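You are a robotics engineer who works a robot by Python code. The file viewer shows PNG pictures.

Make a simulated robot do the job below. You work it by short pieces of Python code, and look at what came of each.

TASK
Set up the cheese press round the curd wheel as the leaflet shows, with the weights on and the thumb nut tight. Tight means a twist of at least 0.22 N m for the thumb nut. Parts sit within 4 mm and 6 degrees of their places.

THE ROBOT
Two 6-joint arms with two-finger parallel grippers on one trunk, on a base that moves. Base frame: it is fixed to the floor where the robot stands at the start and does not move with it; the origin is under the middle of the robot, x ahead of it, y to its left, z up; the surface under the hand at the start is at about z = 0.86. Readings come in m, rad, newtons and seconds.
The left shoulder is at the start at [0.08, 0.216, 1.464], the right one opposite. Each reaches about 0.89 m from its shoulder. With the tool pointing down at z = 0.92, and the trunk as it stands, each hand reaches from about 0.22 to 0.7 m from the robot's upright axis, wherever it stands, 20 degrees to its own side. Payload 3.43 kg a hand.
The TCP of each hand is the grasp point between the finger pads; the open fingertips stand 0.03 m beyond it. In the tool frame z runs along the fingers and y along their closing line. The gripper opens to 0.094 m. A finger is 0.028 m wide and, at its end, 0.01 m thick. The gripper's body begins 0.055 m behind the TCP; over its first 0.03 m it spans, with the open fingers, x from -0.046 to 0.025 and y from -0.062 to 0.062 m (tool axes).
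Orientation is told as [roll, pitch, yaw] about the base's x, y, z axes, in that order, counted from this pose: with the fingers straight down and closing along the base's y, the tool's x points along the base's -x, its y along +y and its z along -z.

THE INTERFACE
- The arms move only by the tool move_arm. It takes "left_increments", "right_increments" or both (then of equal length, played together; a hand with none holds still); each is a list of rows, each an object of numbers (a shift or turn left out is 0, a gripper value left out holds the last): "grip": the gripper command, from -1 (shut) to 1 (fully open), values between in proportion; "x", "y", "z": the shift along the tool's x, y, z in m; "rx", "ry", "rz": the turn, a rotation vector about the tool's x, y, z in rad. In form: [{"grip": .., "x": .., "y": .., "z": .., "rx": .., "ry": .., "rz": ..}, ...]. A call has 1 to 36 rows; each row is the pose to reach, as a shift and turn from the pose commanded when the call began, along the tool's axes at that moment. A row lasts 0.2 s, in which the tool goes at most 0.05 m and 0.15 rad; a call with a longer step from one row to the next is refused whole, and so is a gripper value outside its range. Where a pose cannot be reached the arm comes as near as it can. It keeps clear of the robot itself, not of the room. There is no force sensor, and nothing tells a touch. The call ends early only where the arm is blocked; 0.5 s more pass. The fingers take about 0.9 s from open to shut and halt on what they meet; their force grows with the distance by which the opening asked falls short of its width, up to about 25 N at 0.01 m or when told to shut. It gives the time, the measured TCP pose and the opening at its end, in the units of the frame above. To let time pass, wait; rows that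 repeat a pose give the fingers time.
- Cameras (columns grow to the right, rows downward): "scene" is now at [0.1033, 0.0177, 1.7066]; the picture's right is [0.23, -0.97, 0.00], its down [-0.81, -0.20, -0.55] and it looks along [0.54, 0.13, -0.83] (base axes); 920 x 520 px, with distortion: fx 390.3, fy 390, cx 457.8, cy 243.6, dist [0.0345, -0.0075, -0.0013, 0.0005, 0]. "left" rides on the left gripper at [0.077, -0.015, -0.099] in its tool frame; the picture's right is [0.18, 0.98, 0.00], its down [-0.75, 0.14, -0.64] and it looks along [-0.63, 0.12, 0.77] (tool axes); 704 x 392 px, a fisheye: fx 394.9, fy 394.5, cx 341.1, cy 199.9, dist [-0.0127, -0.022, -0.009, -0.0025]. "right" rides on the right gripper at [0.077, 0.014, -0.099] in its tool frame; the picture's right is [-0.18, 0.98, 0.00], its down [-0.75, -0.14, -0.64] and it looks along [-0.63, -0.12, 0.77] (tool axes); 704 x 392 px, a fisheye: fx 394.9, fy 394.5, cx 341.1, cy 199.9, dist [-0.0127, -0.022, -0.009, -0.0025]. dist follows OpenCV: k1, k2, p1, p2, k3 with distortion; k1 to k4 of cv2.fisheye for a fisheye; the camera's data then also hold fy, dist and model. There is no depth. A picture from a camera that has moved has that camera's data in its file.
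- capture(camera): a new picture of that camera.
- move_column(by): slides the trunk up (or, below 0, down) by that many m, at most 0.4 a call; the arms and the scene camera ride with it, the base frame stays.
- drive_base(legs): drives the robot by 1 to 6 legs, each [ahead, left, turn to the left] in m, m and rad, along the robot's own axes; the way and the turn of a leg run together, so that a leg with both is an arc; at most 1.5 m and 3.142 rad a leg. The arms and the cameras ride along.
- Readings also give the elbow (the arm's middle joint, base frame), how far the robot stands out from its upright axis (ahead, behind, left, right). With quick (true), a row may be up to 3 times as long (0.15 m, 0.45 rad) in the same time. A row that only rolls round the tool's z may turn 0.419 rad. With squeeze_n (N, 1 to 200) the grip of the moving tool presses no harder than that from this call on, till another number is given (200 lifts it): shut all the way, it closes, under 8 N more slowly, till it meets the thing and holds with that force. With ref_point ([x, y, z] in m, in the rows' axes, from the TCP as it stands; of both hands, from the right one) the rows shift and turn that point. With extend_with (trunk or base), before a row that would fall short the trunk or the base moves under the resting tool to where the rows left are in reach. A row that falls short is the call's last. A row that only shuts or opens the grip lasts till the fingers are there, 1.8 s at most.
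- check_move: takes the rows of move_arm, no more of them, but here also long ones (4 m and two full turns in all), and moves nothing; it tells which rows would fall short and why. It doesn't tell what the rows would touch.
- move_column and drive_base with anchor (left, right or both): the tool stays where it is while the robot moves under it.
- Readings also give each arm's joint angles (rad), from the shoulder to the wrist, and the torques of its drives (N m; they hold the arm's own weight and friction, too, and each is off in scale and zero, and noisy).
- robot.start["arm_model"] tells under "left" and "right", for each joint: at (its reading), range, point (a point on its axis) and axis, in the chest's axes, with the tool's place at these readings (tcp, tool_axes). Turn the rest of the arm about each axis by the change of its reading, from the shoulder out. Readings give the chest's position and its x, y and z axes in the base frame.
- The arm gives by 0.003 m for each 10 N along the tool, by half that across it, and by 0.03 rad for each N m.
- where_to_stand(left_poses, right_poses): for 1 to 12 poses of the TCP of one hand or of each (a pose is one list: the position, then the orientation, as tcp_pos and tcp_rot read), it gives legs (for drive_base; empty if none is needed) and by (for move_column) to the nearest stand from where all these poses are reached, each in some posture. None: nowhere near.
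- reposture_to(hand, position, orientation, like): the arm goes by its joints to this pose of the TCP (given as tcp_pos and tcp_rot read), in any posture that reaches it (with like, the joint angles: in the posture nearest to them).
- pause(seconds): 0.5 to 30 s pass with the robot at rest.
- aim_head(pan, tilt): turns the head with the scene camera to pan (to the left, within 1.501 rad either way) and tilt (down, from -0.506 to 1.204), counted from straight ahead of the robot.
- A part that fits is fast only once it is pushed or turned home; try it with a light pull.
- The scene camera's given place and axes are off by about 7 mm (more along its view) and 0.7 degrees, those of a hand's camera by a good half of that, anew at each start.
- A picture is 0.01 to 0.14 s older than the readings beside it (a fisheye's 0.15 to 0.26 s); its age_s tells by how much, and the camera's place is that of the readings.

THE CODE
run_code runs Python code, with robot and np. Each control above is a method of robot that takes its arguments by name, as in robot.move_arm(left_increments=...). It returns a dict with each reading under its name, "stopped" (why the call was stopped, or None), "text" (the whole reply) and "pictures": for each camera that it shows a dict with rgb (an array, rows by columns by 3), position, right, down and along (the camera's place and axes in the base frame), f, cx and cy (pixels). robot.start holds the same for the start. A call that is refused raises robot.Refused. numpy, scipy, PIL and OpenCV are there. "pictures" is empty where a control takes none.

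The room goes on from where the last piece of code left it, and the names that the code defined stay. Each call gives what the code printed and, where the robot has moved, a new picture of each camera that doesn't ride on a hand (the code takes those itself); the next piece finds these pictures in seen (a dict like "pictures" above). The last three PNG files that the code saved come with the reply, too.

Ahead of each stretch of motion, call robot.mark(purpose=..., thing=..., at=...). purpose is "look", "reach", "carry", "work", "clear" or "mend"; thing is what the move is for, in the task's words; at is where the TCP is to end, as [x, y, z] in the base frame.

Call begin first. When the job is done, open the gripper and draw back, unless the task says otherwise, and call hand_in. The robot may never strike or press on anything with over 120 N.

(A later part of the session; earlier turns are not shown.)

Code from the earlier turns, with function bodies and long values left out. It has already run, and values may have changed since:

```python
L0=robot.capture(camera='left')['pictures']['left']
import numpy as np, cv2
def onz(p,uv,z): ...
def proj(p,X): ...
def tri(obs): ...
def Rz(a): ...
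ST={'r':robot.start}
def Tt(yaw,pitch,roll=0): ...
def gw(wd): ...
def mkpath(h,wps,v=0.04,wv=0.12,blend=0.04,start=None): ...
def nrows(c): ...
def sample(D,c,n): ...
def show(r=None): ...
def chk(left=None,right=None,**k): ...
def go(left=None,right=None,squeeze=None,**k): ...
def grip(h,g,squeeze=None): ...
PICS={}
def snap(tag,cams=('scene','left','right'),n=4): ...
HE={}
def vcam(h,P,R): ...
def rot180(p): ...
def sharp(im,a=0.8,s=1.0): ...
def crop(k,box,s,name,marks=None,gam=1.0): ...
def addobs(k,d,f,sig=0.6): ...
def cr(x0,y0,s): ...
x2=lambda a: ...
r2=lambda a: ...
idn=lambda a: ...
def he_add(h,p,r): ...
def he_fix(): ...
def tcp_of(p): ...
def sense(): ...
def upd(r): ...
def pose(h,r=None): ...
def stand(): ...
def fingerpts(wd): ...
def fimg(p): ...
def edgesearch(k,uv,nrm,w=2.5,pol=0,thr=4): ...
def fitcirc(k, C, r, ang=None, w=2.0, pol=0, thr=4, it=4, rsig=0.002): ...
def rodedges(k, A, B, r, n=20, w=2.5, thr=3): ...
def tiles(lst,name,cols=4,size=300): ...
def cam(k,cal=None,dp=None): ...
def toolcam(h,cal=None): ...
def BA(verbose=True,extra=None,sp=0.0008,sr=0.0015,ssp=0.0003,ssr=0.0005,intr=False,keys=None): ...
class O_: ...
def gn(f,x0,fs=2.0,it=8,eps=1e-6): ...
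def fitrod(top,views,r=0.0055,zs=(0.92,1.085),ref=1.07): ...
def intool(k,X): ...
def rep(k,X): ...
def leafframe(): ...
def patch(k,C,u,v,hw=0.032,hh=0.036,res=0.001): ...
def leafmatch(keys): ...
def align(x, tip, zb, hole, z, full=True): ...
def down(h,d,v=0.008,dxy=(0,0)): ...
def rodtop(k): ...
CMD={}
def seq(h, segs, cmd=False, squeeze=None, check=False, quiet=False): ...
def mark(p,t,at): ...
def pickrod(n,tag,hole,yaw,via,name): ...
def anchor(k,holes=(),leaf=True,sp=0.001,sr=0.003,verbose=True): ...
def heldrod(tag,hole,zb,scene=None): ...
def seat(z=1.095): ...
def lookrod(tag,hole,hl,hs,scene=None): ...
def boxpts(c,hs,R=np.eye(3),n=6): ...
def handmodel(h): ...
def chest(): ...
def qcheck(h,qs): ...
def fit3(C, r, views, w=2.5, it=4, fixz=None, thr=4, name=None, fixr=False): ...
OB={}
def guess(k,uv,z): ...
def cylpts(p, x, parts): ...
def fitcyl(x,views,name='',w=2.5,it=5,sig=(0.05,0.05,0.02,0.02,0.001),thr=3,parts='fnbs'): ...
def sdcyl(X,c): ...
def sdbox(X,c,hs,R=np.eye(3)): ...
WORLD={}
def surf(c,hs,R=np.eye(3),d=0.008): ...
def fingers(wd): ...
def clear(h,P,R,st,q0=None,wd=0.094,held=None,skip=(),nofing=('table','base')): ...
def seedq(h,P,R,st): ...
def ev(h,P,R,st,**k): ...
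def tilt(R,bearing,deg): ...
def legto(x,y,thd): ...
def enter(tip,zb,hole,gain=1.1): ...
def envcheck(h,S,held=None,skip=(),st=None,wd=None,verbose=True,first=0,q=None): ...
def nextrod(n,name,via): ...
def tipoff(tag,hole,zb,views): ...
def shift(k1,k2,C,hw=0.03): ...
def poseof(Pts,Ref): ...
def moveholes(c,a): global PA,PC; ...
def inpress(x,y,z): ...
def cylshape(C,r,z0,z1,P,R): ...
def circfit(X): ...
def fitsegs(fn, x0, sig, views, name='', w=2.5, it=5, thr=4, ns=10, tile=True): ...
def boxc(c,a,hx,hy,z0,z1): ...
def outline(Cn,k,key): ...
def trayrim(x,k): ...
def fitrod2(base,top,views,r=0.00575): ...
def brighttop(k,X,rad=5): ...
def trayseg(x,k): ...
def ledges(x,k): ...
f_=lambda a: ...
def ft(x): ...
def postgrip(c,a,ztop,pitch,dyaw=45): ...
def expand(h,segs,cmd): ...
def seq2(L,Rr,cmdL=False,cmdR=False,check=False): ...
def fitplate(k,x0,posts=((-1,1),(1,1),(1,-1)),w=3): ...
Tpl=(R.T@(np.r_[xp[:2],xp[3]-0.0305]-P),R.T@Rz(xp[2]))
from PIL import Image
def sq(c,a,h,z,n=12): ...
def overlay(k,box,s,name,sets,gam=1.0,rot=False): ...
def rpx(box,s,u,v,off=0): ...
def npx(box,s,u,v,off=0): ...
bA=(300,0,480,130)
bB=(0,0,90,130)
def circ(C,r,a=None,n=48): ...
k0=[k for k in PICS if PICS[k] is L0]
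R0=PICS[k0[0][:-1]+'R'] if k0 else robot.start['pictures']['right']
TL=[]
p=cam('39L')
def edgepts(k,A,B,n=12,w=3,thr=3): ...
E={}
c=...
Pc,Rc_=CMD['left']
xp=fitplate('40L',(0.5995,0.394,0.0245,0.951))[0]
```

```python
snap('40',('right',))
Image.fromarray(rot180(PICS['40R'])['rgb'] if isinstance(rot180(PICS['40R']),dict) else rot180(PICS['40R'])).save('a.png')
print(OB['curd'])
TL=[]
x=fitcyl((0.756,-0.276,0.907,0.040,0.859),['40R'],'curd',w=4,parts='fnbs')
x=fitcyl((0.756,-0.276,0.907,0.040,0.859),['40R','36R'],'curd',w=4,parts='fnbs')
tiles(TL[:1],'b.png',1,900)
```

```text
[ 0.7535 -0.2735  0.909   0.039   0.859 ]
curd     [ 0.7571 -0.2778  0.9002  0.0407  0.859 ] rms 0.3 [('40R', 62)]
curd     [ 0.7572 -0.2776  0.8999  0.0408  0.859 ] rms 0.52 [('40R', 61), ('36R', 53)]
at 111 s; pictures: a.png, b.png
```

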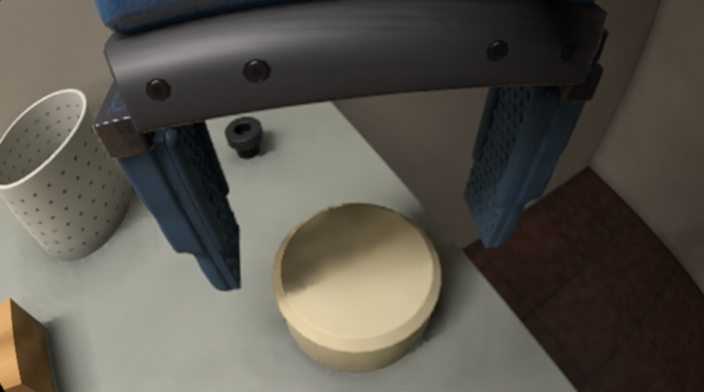

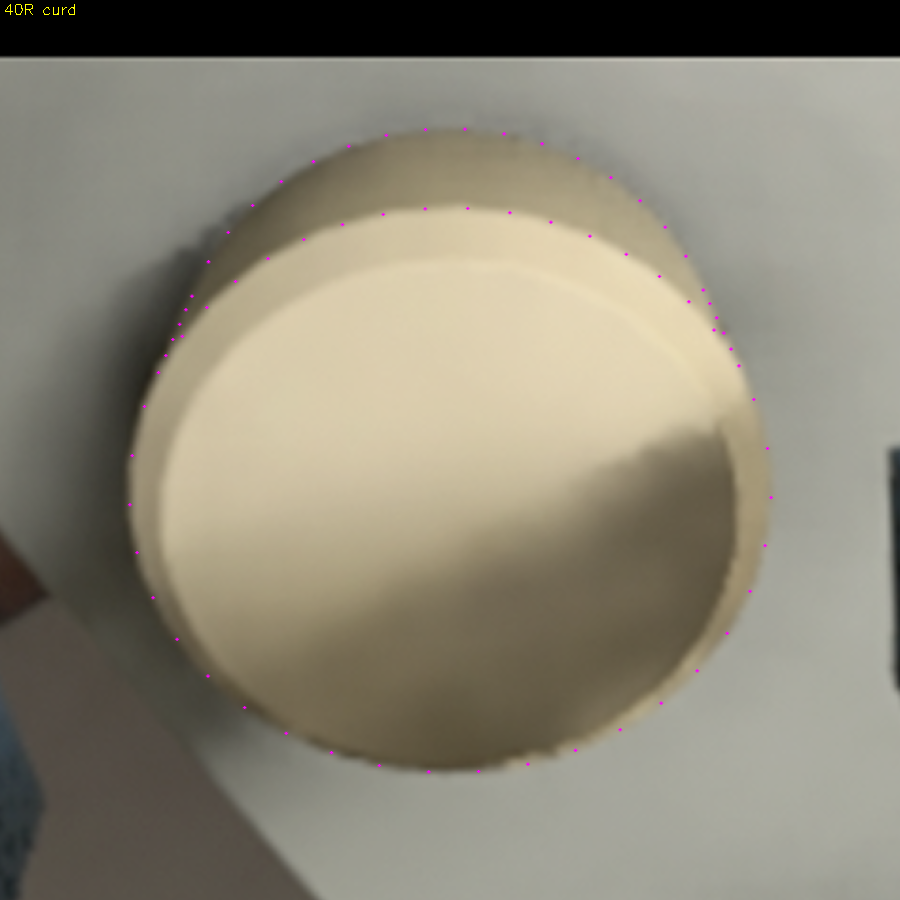

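```python
WORLD['curd']=('c',(0.7555,-0.2774,0.909,0.040,0.859))
Pc,Rc_=CMD['left']; Pm,Rm=pose('left')
for Pw,Rw in (((0.44,0.52,1.08),Tt(-20,20)),((0.44,0.54,1.08),Tt(-30,20)),((0.45,0.56,1.08),Tt(-35,20)),((0.42,0.50,1.06),Tt(-20,25))):
    o=ev('left',Pw,Rw,stand(),wd=0.02); print(Pw,o['ok'],np.round(o['q'],2),round(o['clr'],3),o['who'])
    t,M=HE['left']; cp=np.array(Pw)+Rw@t; 
    pp=dict(L0); pp.update(position=cp,right=(Rw@M)[:,0],down=(Rw@M)[:,1],along=(Rw@M)[:,2]); print('   cam',np.round(cp,3),np.round(proj(pp,[[0.6,0.3935,0.93],[0.6,0.3935,0.985],[0.6,0.3935,1.06]])).tolist())
```

```text
(0.44, 0.52, 1.08) True [ 0.32  0.14  0.    1.94  0.34 -1.91 -1.01] 0.069 rNL:fing/held
   cam [0.336 0.544 1.146] [[246.0, 149.0], [234.0, 200.0], [217.0, 283.0]]
(0.44, 0.54, 1.08) True [ 0.36  0.21  0.    1.85  0.37 -1.96 -1.21] 0.079 rNL:fing/held
   cam [0.342 0.581 1.146] [[264.0, 163.0], [254.0, 213.0], [240.0, 293.0]]
(0.45, 0.56, 1.08) True [ 0.38  0.28  0.    1.75  0.38 -1.96 -1.31] 0.083 rNL:fing/held
   cam [0.356 0.61  1.146] [[260.0, 166.0], [251.0, 216.0], [237.0, 294.0]]
(0.42, 0.5, 1.06) True [ 0.36  0.03  0.    1.99  0.42 -1.82 -1.05] 0.079 rNL:fing/held
   cam [0.311 0.525 1.116] [[273.0, 155.0], [263.0, 209.0], [250.0, 294.0]]
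at 111 s; pictures: none, as the robot has not moved
```

```python
def vproj(h,Pw,Rw,X):
    pp=toolcam(h); pp=dict(pp); pp.update(position=np.array(Pw)+Rw@pp['position'],right=Rw@pp['right'],down=Rw@pp['down'],along=Rw@pp['along']); return proj(pp,X),pp['position']
Pw,Rw=np.array((0.43,0.53,1.08)),Tt(-12,24)
print(vproj('left',Pw,Rw,[[0.6,0.3935,0.93],[0.6,0.3935,0.985],[0.6,0.3935,1.06]]))
SG=[('g',gw(0.020)),('p',[(Pc+[-0.002,0,0.045],Rc_),(np.array([0.475,0.425,1.06]),Tt(35,28)),(Pw,Rw)],dict(blend=[0.015,0.04]))]
S=seq('left',SG,cmd=True,check=True); envcheck('left',S,skip=('tray',))
```

```text
(array([[212.8949, 126.9147],
       [198.4076, 177.2781],
       [178.8656, 258.2753]]), array([0.3175, 0.5392, 1.1398]))
13 rows: every row is in reach
clearance 10 10 5 16 35 40 39 41 46 54 63 73 78 min 5.0 ('rNL:fing/held', 2)
at 111 s; pictures: scene
```

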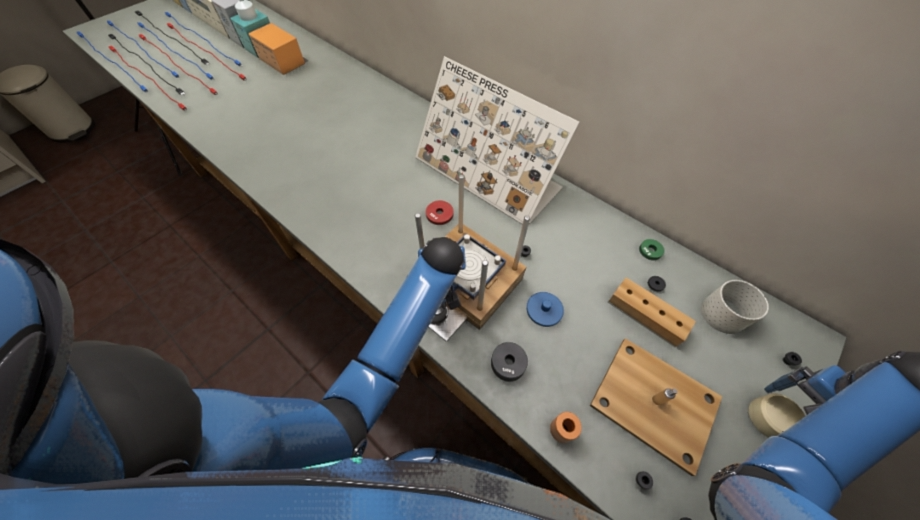

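```python
SG=[('g',gw(0.020)),('p',[(Pc+[-0.002,0,0.028],Rc_),(Pc+[-0.02,-0.022,0.052],Rc_),(np.array([0.47,0.42,1.06]),Tt(35,28)),(Pw,Rw)],dict(blend=[0.008,0.02,0.04]))]
S=seq('left',SG,cmd=True,check=True); c=envcheck('left',S,skip=('tray',))
assert c>0.008
mark('clear','drain plate',Pw)
seq('left',SG+[('w',1)],cmd=True)
snap('41',('scene','left')); anchor('41S'); anchor('41L')
overlay('41L',(0,0,500,300),2.4,'a.png',[],gam=0.7,rot=True)
overlay('41S',(410,215,535,335),8,'b.png',[],gam=0.7);
```

```text
13 rows: every row is in reach
clearance 10 9 20 29 42 45 44 45 49 55 64 73 78 min 9.2 ('rNL:fing/held', 1)
left 14 rows t 114.2 at [0.4285 0.5314 1.0829] err mm [-1.5  1.4  2.9] rot mrad [-1.9 -0.3 -5.7] w 0.02 tq [-0.26, 9.92, 0.21, 7.33, 0.31, 0.43, 0.04] chest z 1.5032
41S anchored on 18 [] [ 0.   0.   0.1 -0.3  0.2  0. ] res px 0.05
at 114 s; pictures: scene, a.png, b.png
```

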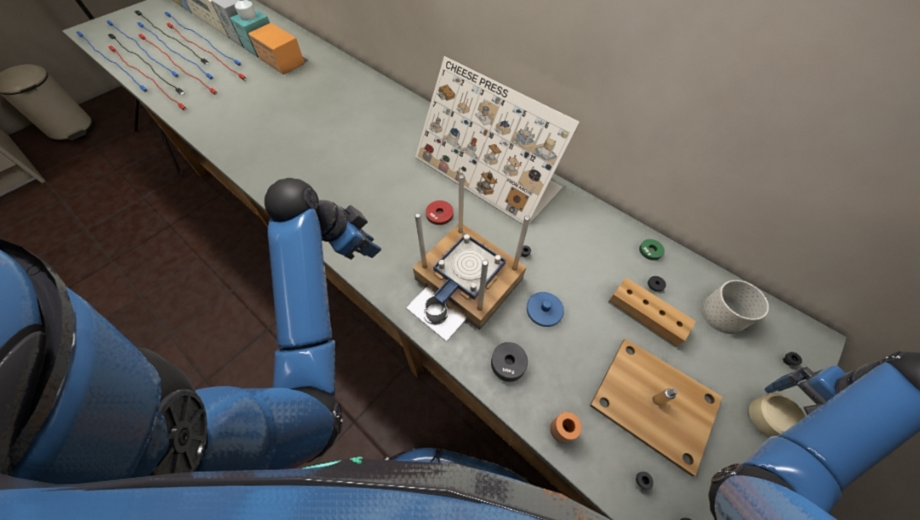

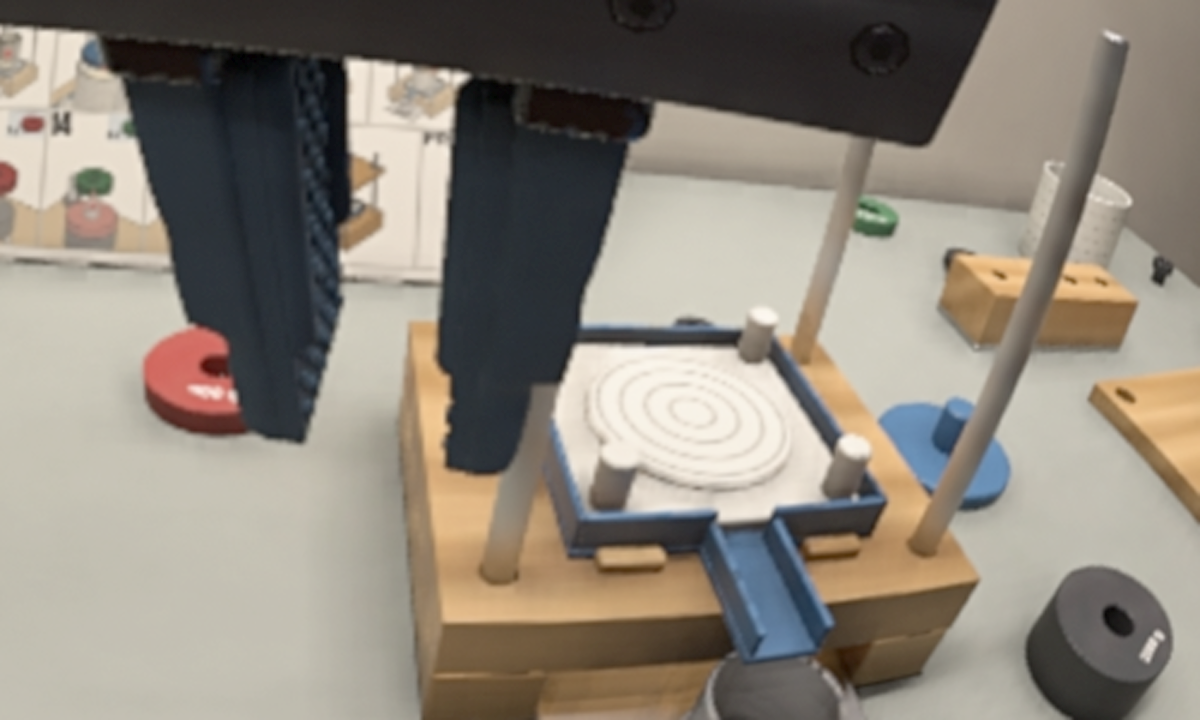

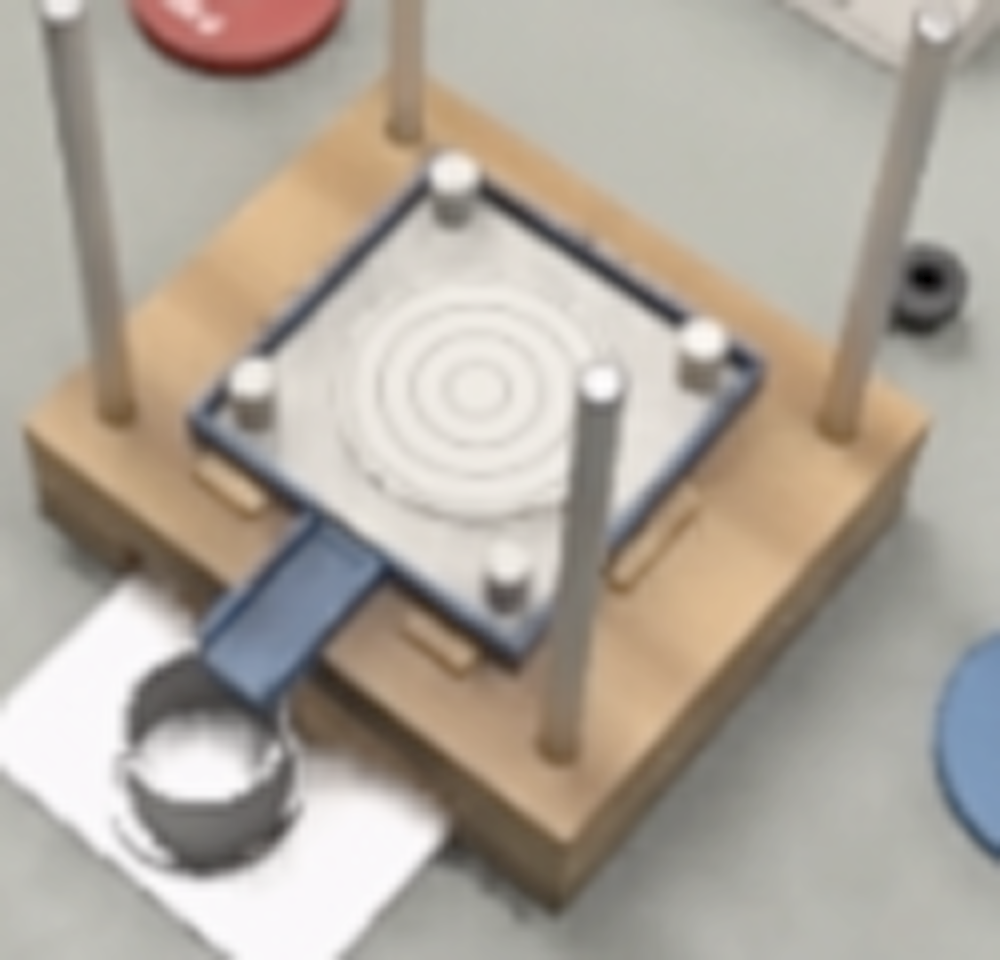

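```python
for k in('41S','41L'): x=fitplate(k,(0.599,0.3935,0.025,0.950))[0]
b41=(0,0,500,300); bS=(410,215,535,335)
X,e=tri([(cam('41S'),npx(bS,8,480,389)),(cam('41L'),rpx(b41,2.4,692,411))]); print('disc centre',X,e)
for n,us,ul in (('NL',(252,378),(620,458)),('NR',(508,562),(853,447)),('FR',(704,337),(761,317))):
    X,e=tri([(cam('41S'),npx(bS,8,*us)),(cam('41L'),rpx(b41,2.4,*ul))]); print(n,X,e)
for n,us,ul in (('rNL',(116,412),(500,570)),('rNR',(560,748),(925,543)),('rFR',(838,428),(804,353))):
    X,e=tri([(cam('41S'),npx(bS,8,*us)),(cam('41L'),rpx(b41,2.4,*ul))]); print(n,X,e)
for z in(0.930,0.933): print(onz(cam('41S'),npx(bS,8,480,389),z))
```

```text
41S [0.6015 0.3951 0.0352 0.9483] 0.15 146
41L [0.5989 0.3912 0.0083 0.9516] 0.38 105
disc centre [0.599  0.3922 0.9346] [array([-0. ,  0.4]), array([0.6, 0.8])]
NL [0.5502 0.4388 0.9509] [array([-0. ,  0.4]), array([0.6, 0.9])]
NR [0.5534 0.3442 0.9506] [array([-0.1,  0.4]), array([0.5, 0.7])]
FR [0.6471 0.3471 0.9516] [array([0. , 0.9]), array([1.1, 1.5])]
rNL [0.5293 0.4767 0.918 ] [array([ 0. , -0.2]), array([-0.3, -0.5])]
rNR [0.5313 0.3052 0.918 ] [array([-0.1,  0.5]), array([0.5, 1. ])]
rFR [0.6643 0.3066 0.922 ] [array([-0. ,  0.9]), array([1. , 1.4])]
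[0.602  0.3945 0.93  ]
[0.6006 0.3934 0.933 ]
at 114 s; pictures: none, as the robot has not moved
```

```python
DC=np.array([0.600,0.393,0.934])
WORLD['tray']=('b',np.array([0.6,0.3935,0.927]),np.array([0.0615,0.0615,0.0095]),Rz(0.025))
for i,(sx,sy) in enumerate(((1,1),(1,-1),(-1,1),(-1,-1))): WORLD['post%d'%i]=('c',(*(DC[:2]+Rz(0.028)[:2,:2]@[sx*0.047,sy*0.047]),0.951,0.0068,0.92))
G=np.array([0.7555,-0.2774,0.916]); RG=Tt(-20,0)
SG=[('p',[(G+[0,0,0.04],RG),(G,RG)],dict(v=0.025,blend=0.008)),('w',1)]
S=seq('right',SG,check=True); envcheck('right',S)
# carry check
held=cylshape(G,0.04,0.859,0.909,G,RG)
print(held.shape)
mark('reach','curd wheel',G)
seq('right',SG)
snap('42',('right',))
TL=[];x=fitcyl((0.7555,-0.2774,0.904,0.040,0.864),['42R'],'curd',w=5,parts='fn',sig=(0.05,0.05,0.001,0.02,0.001))
P_,R_=pose('right'); print('curd in tool',R_.T@(x[:3]-P_))
overlay('42R',(0,0,704,392),1.5,'a.png',[(circ(x[:3],x[3]),(255,0,255))],rot=True);
```

```text
5 rows: every row is in reach
clearance 22 8 5 5 5 min 5.3 ('curd:fing/held', 3)
(96, 3)
right 5 rows t 115.4 at [ 0.7543 -0.2765  0.9151] err mm [-1.2  0.9 -0.9] rot mrad [ 4.2 -2.1  3.2] w 0.0932 tq [-0.62, 13.85, -0.26, 6.76, -0.03, -0.1, 0.02] chest z 1.5032
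curd     [ 0.754  -0.2758  0.904   0.0391  0.864 ] rms 0.21 [('42R', 36)]
curd in tool [0.0005 0.0004 0.0111]
at 115 s; pictures: scene, a.png
```

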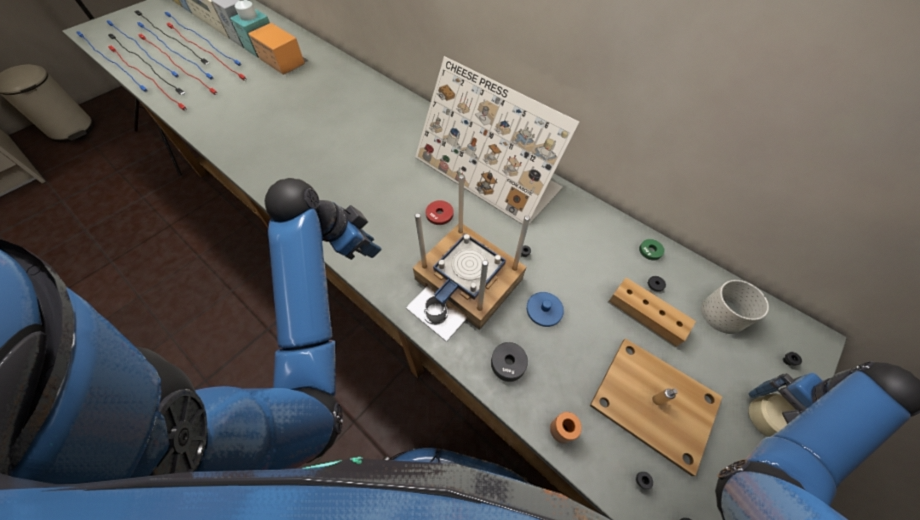

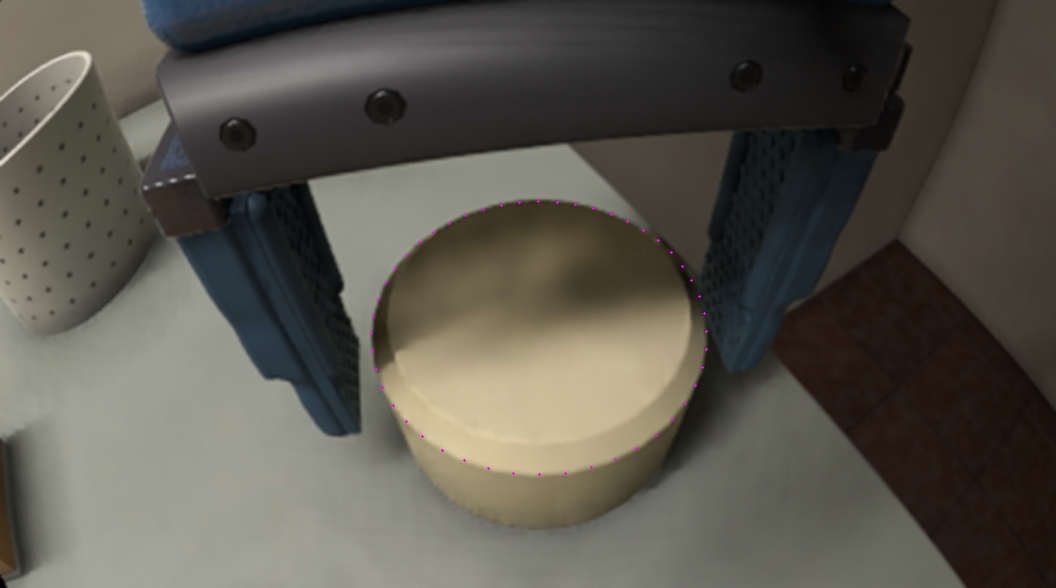

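```python
seq('right',[('g',-1)],cmd=True,squeeze=8)
snap('43',('right',))
TL=[];x=fitcyl((0.754,-0.2758,0.904,0.040,0.864),['43R'],'curd',w=5,parts='fn',sig=(0.05,0.05,0.01,0.0001,0.001))
P_,R_=pose('right'); print('curd in tool',R_.T@(x[:3]-P_))
WORLD.pop('curd')
Gc=np.array([DC[0],DC[1],P_[2]+(0.934-0.859)]); RP=Tt(0,0)
SG=[('p',[(np.r_[P_[:2],1.03],RG),(np.array([0.70,-0.05,1.085]),Tt(-10,0)),(np.array([0.604,0.22,1.085]),RP),(np.r_[Gc[:2],1.085],RP),(Gc+[0,0,0.012],RP)],dict(blend=[0.06,0.1,0.05,0.025],v=0.04))]
S=seq('right',SG,check=True); envcheck('right',S,held=held,wd=0.08)
```

```text
right 1 rows t 117.9 at [ 0.7545 -0.2767  0.9153] err mm [-1.   0.7 -0.7] rot mrad [ 4.2 -0.6  3.4] w 0.0797 tq [-0.17, 15.73, -0.26, 7.31, 0.02, -0.02, -0.04] chest z 1.5034
curd     [ 0.7552 -0.2768  0.9027  0.04    0.864 ] rms 0.28 [('43R', 36)]
curd in tool [-0.0007  0.      0.0126]
23 rows: right hand would fall short: row 6, 7, 8, 9, 10, 11, 12, 13, 14, 15, 16, 17, 18, 19 (row 6: joint 5 at its end (1 is at the shoulder); short by 0.007 m and 0.0 rad; another posture of the arm reaches the last pose; with extend_with the robot looks for a place from which the rows are in reach)
clearance 54 71 94 108 107 83! 70! 69! 75! 87! 106! 132! 140! 106! 74! 49! 35! 20 25 42 46 22 9 min 8.8 ('tray:fing/held', 22)
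at 118 s; pictures: scene
```

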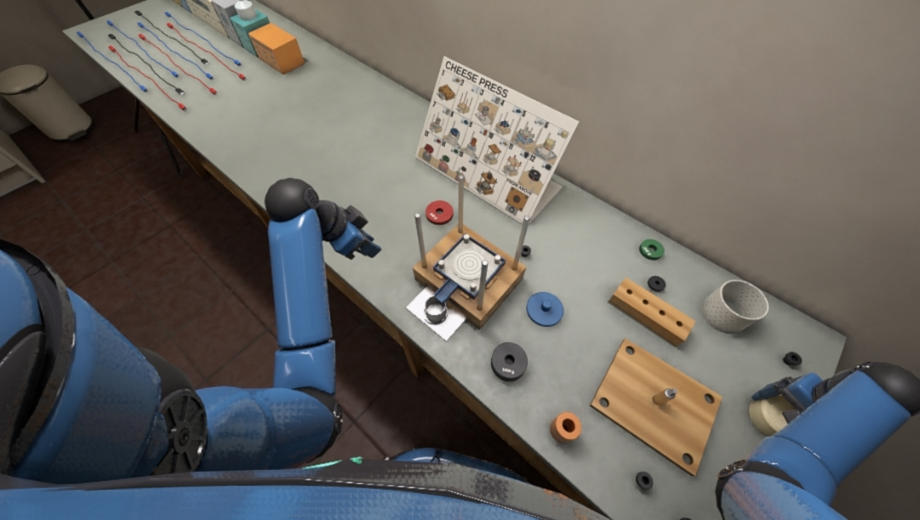

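```python
print(stand()); 
print([ (j['range']) for j in robot.start['arm_model']['right']['joints']] if 'joints' in robot.start['arm_model']['right'] else robot.start['arm_model']['right'].keys())
def shoulder(h,st=None):
    st=st or stand(); return np.array(st[:2])+Rz(st[2])[:2,:2]@[0.08,0.216 if h=='left' else -0.216]
def bearing(h,P,st=None):
    d=np.array(P[:2])-shoulder(h,st); return np.degrees(np.arctan2(d[1],d[0]))
def minlean(h,P,R,st=None,mg=0.05):
    st=st or stand()
    for a in range(0,60,1):
        o=ev(h,P,tilt(R,bearing(h,P,st),a),st)
        if o['e']<1e-3 and o['mg']>mg: return a
sh=shoulder('right')
for z in (0.96,1.0,1.03,1.06,1.085,1.12,1.15,1.18):
    print(z,[minlean('right',np.r_[sh+d*np.array([0.866,0.5]),z],Tt(30,0)) for d in (0.25,0.3,0.35,0.4,0.45,0.5,0.55,0.584,0.62,0.65)])
```

```text
(0.1358, 0.0434, np.float64(0.4789869845252712), 1.5034)
dict_keys(['at', 'range', 'point', 'axis', 'slides', 'tcp', 'tool_axes'])
0.96 [0, 0, 0, 0, 0, 0, 0, 0, 8, 18]
1.0 [0, 0, 0, 0, 0, 0, 0, 0, 2, 10]
1.03 [2, 2, 2, 0, 0, 0, 0, 0, 0, 6]
1.06 [7, 8, 8, 6, 3, 0, 0, 0, 0, 3]
1.085 [11, 12, 12, 11, 8, 3, 0, 0, 0, 0]
1.12 [58, 18, 18, 17, 15, 10, 3, 0, 0, 0]
1.15 [None, None, 23, 22, 20, 16, 10, 2, 0, 0]
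1.18 [None, None, 29, 28, 25, 22, 16, 10, 0, 0]
at 118 s; pictures: none, as the robot has not moved
```

```python
def lean(h,P,R,deg,st=None): return (np.array(P,float),tilt(R,bearing(h,P,st),deg))
Gc=np.array([DC[0]-0.0007,DC[1],P_[2]+(0.934-0.859)])
SG=[('p',[lean('right',np.r_[P_[:2],1.04],RG,3),lean('right',(0.735,-0.05,1.075),Tt(-10,0),11),lean('right',(0.608,0.21,1.092),RP,12),(np.r_[Gc[:2],1.088],RP),(Gc+[0,0,0.012],RP)],dict(blend=[0.06,0.1,0.05,0.025],v=0.04)),('w',1)]
S=seq('right',SG,check=True); envcheck('right',S,held=held,wd=0.08)
```

```text
25 rows: every row is in reach
clearance 54 70 95 111 116 104 89 82 83 92 108 128 146 124 91 62 41 21 14 27 43 45 22 9 9 min 8.8 ('tray:fing/held', 23)
at 118 s; pictures: scene
```

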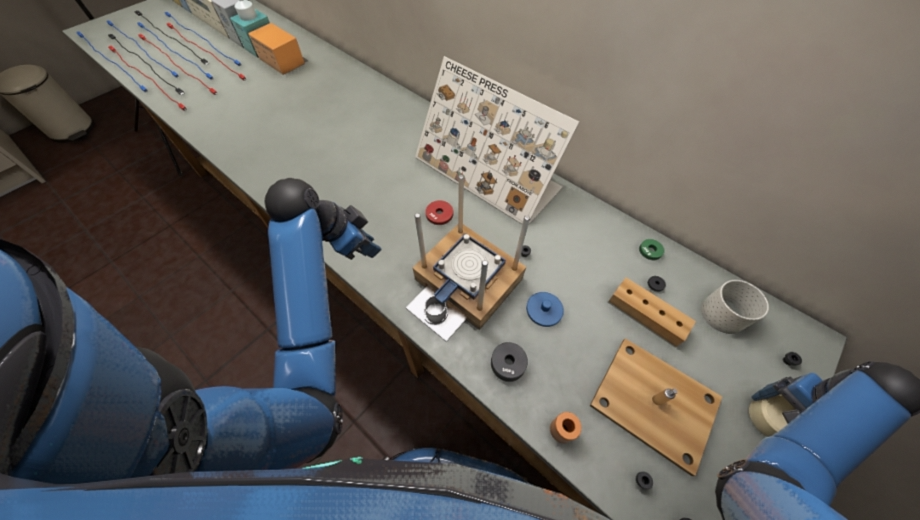

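```python
best=None
for xg in (0.594,0.598,0.602,0.606,0.612):
    SG=[('p',[lean('right',np.r_[P_[:2],1.04],RG,3),lean('right',(0.735,-0.05,1.075),Tt(-10,0),11),lean('right',(xg,0.21,1.092),RP,12),(np.r_[Gc[:2],1.088],RP),(Gc+[0,0,0.012],RP)],dict(blend=[0.06,0.1,0.05,0.025],v=0.04)),('w',1)]
    D,c=mkpath('right',SG[0][1],**SG[0][2]); S=sample(D,c,nrows(c))
    cl=envcheck('right',S,held=held,wd=0.08,skip=('tray','post0','post1','post2','post3'))
    if best is None or cl>best[0]: best=(cl,SG)
SG=best[1]; assert best[0]>0.015
mark('carry','curd wheel',Gc)
seq('right',SG)
snap('44'); anchor('44S'); anchor('44R')
overlay('44L',(80,40,330,240),4,'a.png',[],gam=0.7,rot=True)
overlay('44R',(0,0,704,392),1.5,'b.png',[],gam=0.7,rot=True);
```

```text
clearance 54 70 95 111 116 103 89 82 83 91 106 127 147 126 94 69 46 27 16 25 43 45 45 45 min 15.5 ('rNR:fing/held', 18)
clearance 54 70 95 111 116 104 89 82 83 91 107 127 147 125 93 67 48 27 17 26 43 45 45 45 min 17.5 ('rNR:fing/held', 18)
clearance 54 70 95 111 116 104 89 82 83 92 107 127 147 125 92 65 46 24 16 27 43 45 45 45 min 16.3 ('rFR:fing/held', 18)
clearance 54 70 95 111 116 104 89 82 83 92 107 128 146 125 91 63 43 22 14 27 43 45 45 45 min 14.4 ('rFR:fing/held', 18)
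clearance 54 70 95 111 116 104 89 82 84 92 108 129 145 124 90 60 38 18 12 26 44 45 45 45 min 11.7 ('rFR:fing/held', 18)
right 25 rows t 123.4 at [0.603  0.3964 1.005 ] err mm [3.7 3.4 2.7] rot mrad [-4.5 -0.  -4.3] w 0.0797 tq [0.27, 20.71, -0.47, 7.79, -0.01, -0.03, -0.08] chest z 1.5018
44S anchored on 15 [] [ 0.   0.1  0.1 -0.3  0.1  0.1] res px 0.05
44R anchored on 3 [] [-0.8 -0.5  0.4  1.1 -2.5 -3.3] res px 0.23
at 123 s; pictures: scene, a.png, b.png
```

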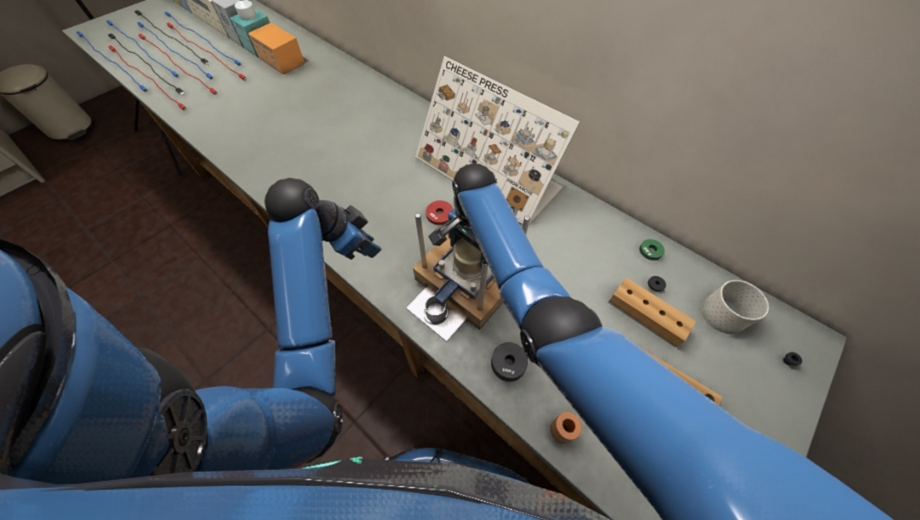

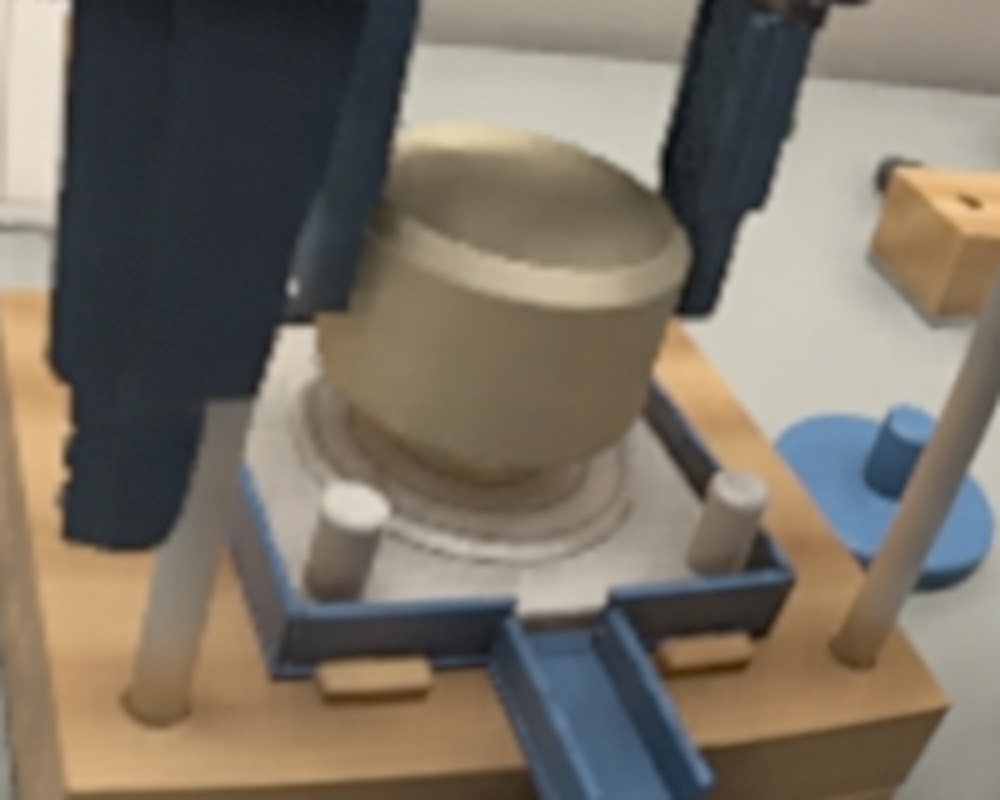

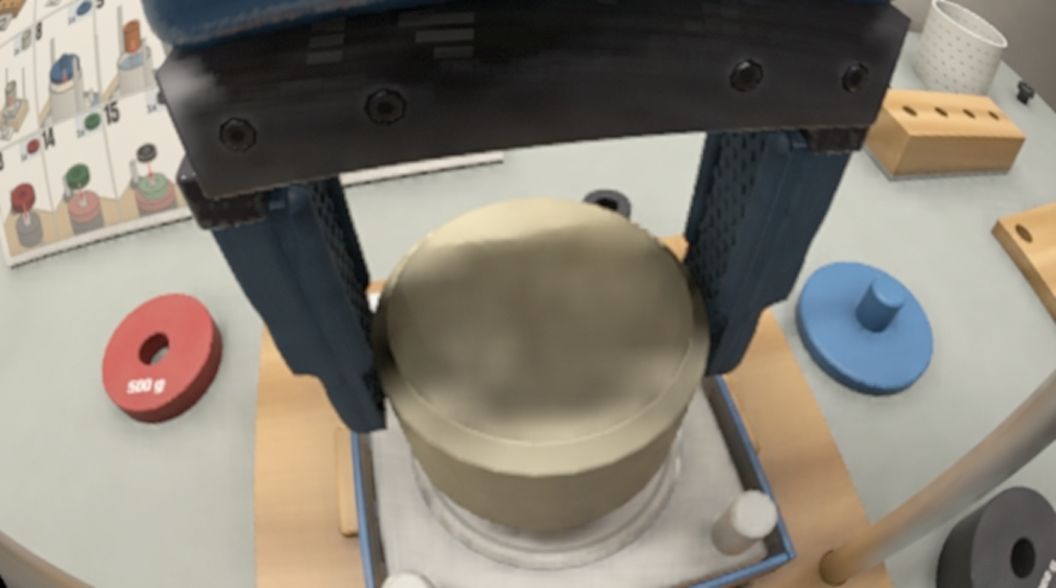

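```python
P_,R_=pose('right'); TL=[]
xR=fitcyl((*P_[:2],P_[2]-0.0126,0.040,P_[2]-0.052),['44R'],'curdR',w=5,parts='fnb',sig=(0.05,0.05,0.01,0.0001,0.01))
xL=fitcyl((*P_[:2],P_[2]-0.0126,0.040,P_[2]-0.052),['44L'],'curdL',w=3,parts='nsb',sig=(0.05,0.05,0.001,0.0001,0.001))
xS=fitcyl((*P_[:2],P_[2]-0.0126,0.040,P_[2]-0.052),['44S'],'curdS',w=2,parts='nsb',sig=(0.05,0.05,0.001,0.0001,0.001))
for k in('44L','41L','44S','41S'): x=fitplate(k,(0.5995,0.3925,0.025,0.951))[0]
bR=(0,0,704,392); p=cam('44R')
print('NR post top',onz(p,rpx(bR,1.5,753,513),0.951), 'NR rod foot',onz(p,rpx(bR,1.5,836,566),0.918),'tray NR',onz(p,rpx(bR,1.5,794,556),0.9365))
for r_,z_ in ((0.043,0.934),(0.040,0.934)):
    o=fitcirc('44R',(0.6,0.393,z_),r_,ang=np.linspace(120,240,30),w=4,rsig=0.0005,thr=3); print(o['c'],o['r'],o['rms'],o['share'])
overlay('44R',(200,0,500,150),4,'b.png',[(circ(DC,0.043),(255,0,255)),(circ(DC,0.038),(0,255,0))],gam=0.7,rot=True)
tiles(TL,'a.png',3,450)
```

```text
curdR    [0.6034 0.395  0.9918 0.04   0.9522] rms 0.38 [('44R', 49)]
curdL    [0.6029 0.3951 0.9926 0.04   0.9527] rms 0.49 [('44L', 34)]
curdS    [0.6022 0.3934 0.9927 0.04   0.9527] rms 0.43 [('44S', 35)]
44L [ 0.6011  0.3904 -0.0038  0.9504] 0.19 88
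41L [0.5989 0.3912 0.0083 0.9516] 0.38 105
44S [0.6126 0.4066 0.0447 0.9216] 0.16 76
41S [0.6015 0.3951 0.0352 0.9483] 0.15 146
NR post top [0.5552 0.3447 0.951 ] NR rod foot [0.5345 0.3071 0.918 ] tray NR [0.5412 0.3301 0.9365]
[0.5984 0.3937 0.934 ] 0.04284854058247753 0.21472201345201128 1.0
[0.6002 0.3933 0.934 ] 0.03950367915405113 0.1132934182043563 1.0
at 123 s; pictures: b.png, a.png
```

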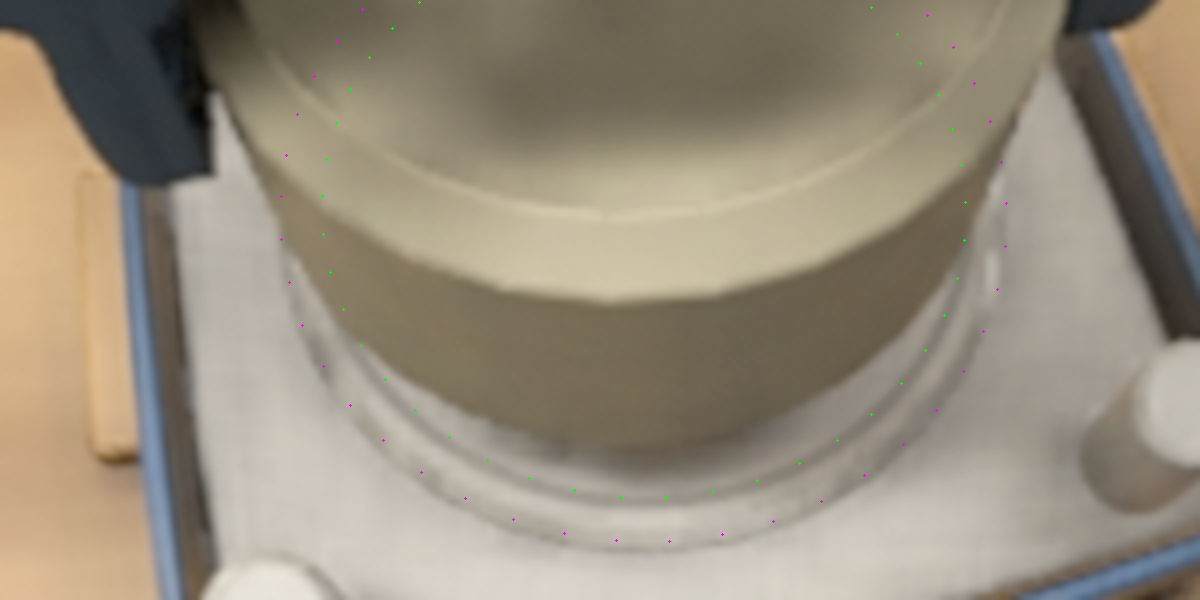

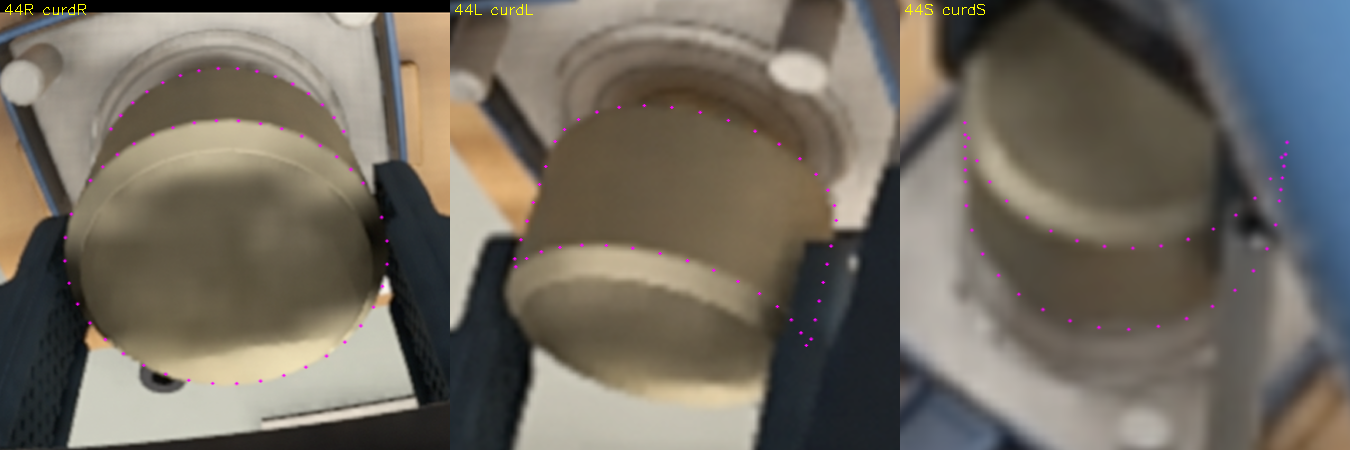

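```python
Pc,Rc_=CMD['right']
seq('right',[('p',[(Pc+[-0.0032,-0.002,-0.005],Rc_),(Pc+[-0.0032,-0.002,-0.0155],Rc_)],dict(v=0.006,blend=0.002)),('w',1)],cmd=True)
snap('45'); anchor('45S'); anchor('45R')
P_,R_=pose('right'); TL=[]
xR=fitcyl((*P_[:2],P_[2]-0.0126,0.040,P_[2]-0.052),['45R'],'curdR',w=5,parts='fnb',sig=(0.05,0.05,0.01,0.0001,0.01))
xL=fitcyl((*P_[:2],P_[2]-0.0126,0.040,P_[2]-0.052),['45L'],'curdL',w=3,parts='nsb',sig=(0.05,0.05,0.001,0.0001,0.001))
o=fitcirc('45R',DC,0.0428,ang=np.linspace(130,230,30),w=3,rsig=0.0001,thr=3); print(o['c'],o['r'],o['rms'],o['share'])
overlay('45L',(80,40,330,240),4,'a.png',[],gam=0.7,rot=True)
overlay('45R',(150,0,550,280),3,'b.png',[],gam=0.7,rot=True);
```

```text
right 5 rows t 124.4 at [0.6002 0.3938 0.9906] err mm [4.1 2.8 3.8] rot mrad [-2.4  0.6 -4.8] w 0.0797 tq [0.34, 18.91, -0.39, 6.28, 0.05, 0.02, -0.05] chest z 1.5037
45S anchored on 15 [] [ 0.   0.1  0.1 -0.3  0.1  0. ] res px 0.04
45R anchored on 2 [] [-0.4 -0.6  0.1  1.7 -1.1 -2.3] res px 0.13
curdR    [0.6004 0.3932 0.9775 0.04   0.936 ] rms 0.26 [('45R', 50)]
curdL    [0.5935 0.3965 0.983  0.04   0.9388] rms 0.23 [('45L', 34)]
[0.5986 0.3944 0.934 ] 0.04277311880352124 0.24009553025211697 1.0
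at 124 s; pictures: scene, a.png, b.png
```

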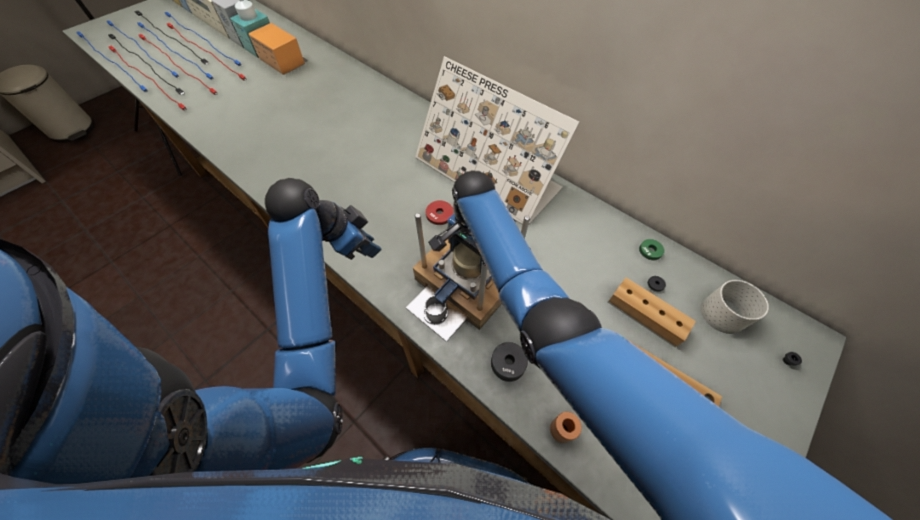

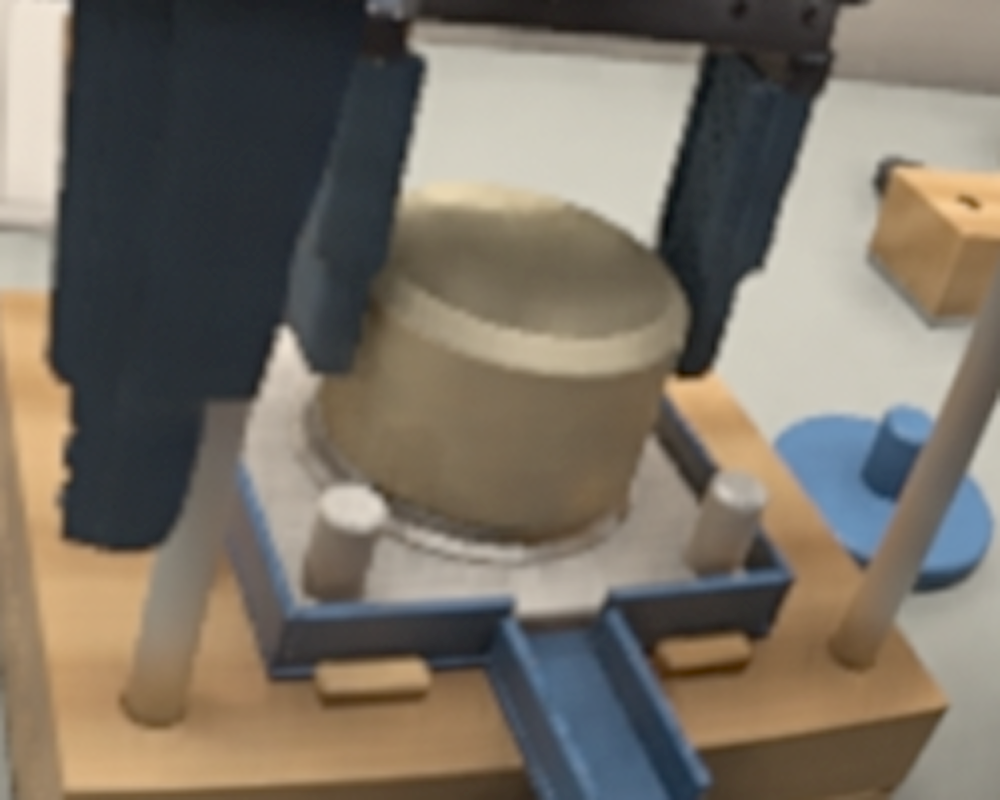

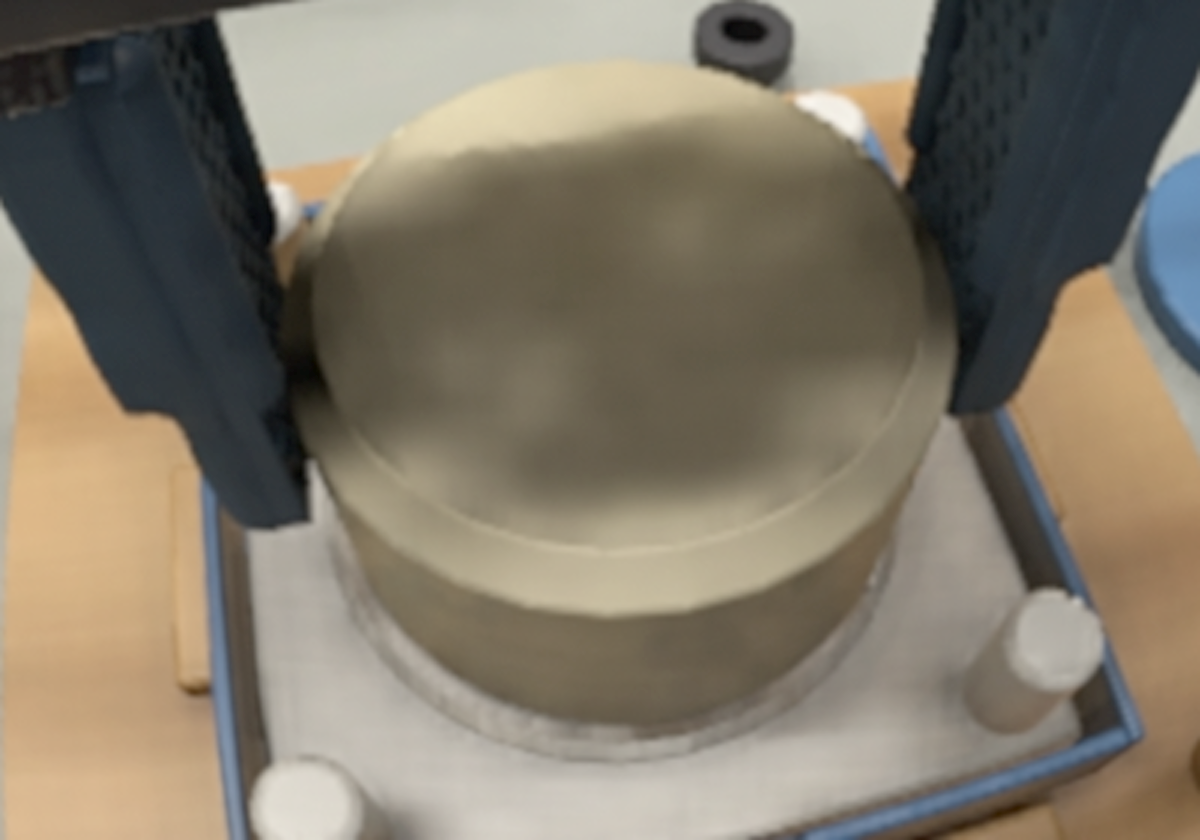

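```python
WORLD['curd']=('c',(0.6003,0.3933,0.984,0.040,0.934))
MO=np.array(OB['mould']); print(MO)
def rimgrip(c,ztop,yaw,pitch,rm=0.0465):
    dz=0.012*np.cos(np.radians(pitch))+0.014*np.sin(np.radians(pitch))+0.0005
    return np.array([c[0]+rm*np.sin(np.radians(yaw)),c[1]-rm*np.cos(np.radians(yaw)),ztop+dz]),Tt(yaw,pitch)
skipm=('mould','tray','curd','post0','post1','post2','post3')
for pitch in (10,12,15):
  for yaw in (0,5,10,15,20):
    out=[]
    for c,zt in (((0.601,0.25),1.075),((0.601,0.28),1.081),((0.601,0.31),1.081),((0.6,0.35),1.081),((0.6,0.393),1.081),((0.6,0.393),1.05),((0.6,0.393),1.013)):
        Pg,Rg=rimgrip(c,zt,yaw,pitch); hd=cylshape(np.r_[c,0],0.048,zt-0.085,zt,Pg,Rg)
        o=ev('right',Pg,Rg,stand(),wd=0.02,held=hd,skip=skipm); out.append('%s%d/%.2f'%('' if o['e']<1e-3 else '!',o['clr']*1000,o['mg']))
    Pg,Rg=rimgrip(MO,MO[2],0,pitch); o=ev('right',Pg,Rg,stand(),wd=0.02,skip=skipm)
    print(pitch,yaw,out,'pick',o['ok'],np.round(o['q'][3],2))
```

```text
[ 0.9242 -0.121   0.9437  0.0481  0.8588]
10 0 ['32/0.01', '17/0.01', '10/0.04', '21/0.08', '34/0.14', '22/0.22', '15/0.33'] pick True 0.48
10 5 ['32/0.02', '17/0.02', '10/0.05', '21/0.09', '38/0.15', '29/0.23', '22/0.34'] pick True 0.48
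10 10 ['32/0.03', '17/0.03', '10/0.06', '21/0.10', '33/0.16', '29/0.25', '19/0.35'] pick True 0.48
10 15 ['32/0.04', '17/0.05', '10/0.07', '21/0.12', '29/0.18', '21/0.26', '11/0.37'] pick True 0.48
10 20 ['32/0.05', '17/0.06', '10/0.08', '21/0.13', '27/0.19', '13/0.27', '3/0.38'] pick True 0.48
12 0 ['32/0.03', '17/0.03', '10/0.05', '21/0.09', '32/0.15', '20/0.23', '12/0.34'] pick True 0.58
12 5 ['32/0.04', '17/0.04', '10/0.07', '21/0.11', '37/0.16', '26/0.25', '19/0.35'] pick True 0.58
12 10 ['32/0.06', '17/0.06', '10/0.08', '21/0.12', '33/0.18', '31/0.26', '20/0.37'] pick True 0.58
12 15 ['32/0.07', '17/0.07', '10/0.10', '21/0.14', '29/0.19', '23/0.28', '11/0.38'] pick True 0.58
12 20 ['32/0.08', '17/0.08', '10/0.11', '21/0.15', '26/0.21', '16/0.29', '3/0.40'] pick True 0.58
15 0 ['32/0.06', '17/0.06', '10/0.08', '21/0.12', '30/0.17', '16/0.25', '7/0.36'] pick True 0.69
15 5 ['32/0.08', '17/0.08', '10/0.10', '21/0.13', '35/0.19', '23/0.27', '13/0.38'] pick True 0.69
15 10 ['32/0.09', '17/0.09', '10/0.11', '21/0.15', '33/0.21', '29/0.29', '17/0.39'] pick True 0.69
15 15 ['32/0.11', '17/0.11', '10/0.13', '21/0.17', '29/0.22', '27/0.31', '13/0.41'] pick True 0.69
15 20 ['32/0.12', '17/0.12', '10/0.15', '21/0.18', '26/0.24', '19/0.32', '4/0.43'] pick True 0.69
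at 124 s; pictures: none, as the robot has not moved
```

```python
Pc,Rc_=CMD['right']; Pm,Rm=pose('right')
Gm,RGm=rimgrip(MO,MO[2],0,13)
SG=[('g',1.0),('p',[(np.r_[Pc[:2],1.08],Rc_),lean('right',(0.600,0.22,1.088),Tt(0,5),8)+(0.5,),(np.array([0.76,0.03,1.06]),Tt(0,13),gw(0.036)),(Gm+[0,0,0.05],RGm)],dict(blend=[0.025,0.05,0.1],v=0.045)),('w',1)]
S=seq('right',SG,cmd=True,check=True); envcheck('right',S)
```

```text
21 rows: every row is in reach
clearance 3 5 40 32 31 31 42 60 90 124 152 140 129 120 99 71 55 44 36 33 33 min 2.7 ('curd:fing/held', 0)
at 124 s; pictures: scene
```

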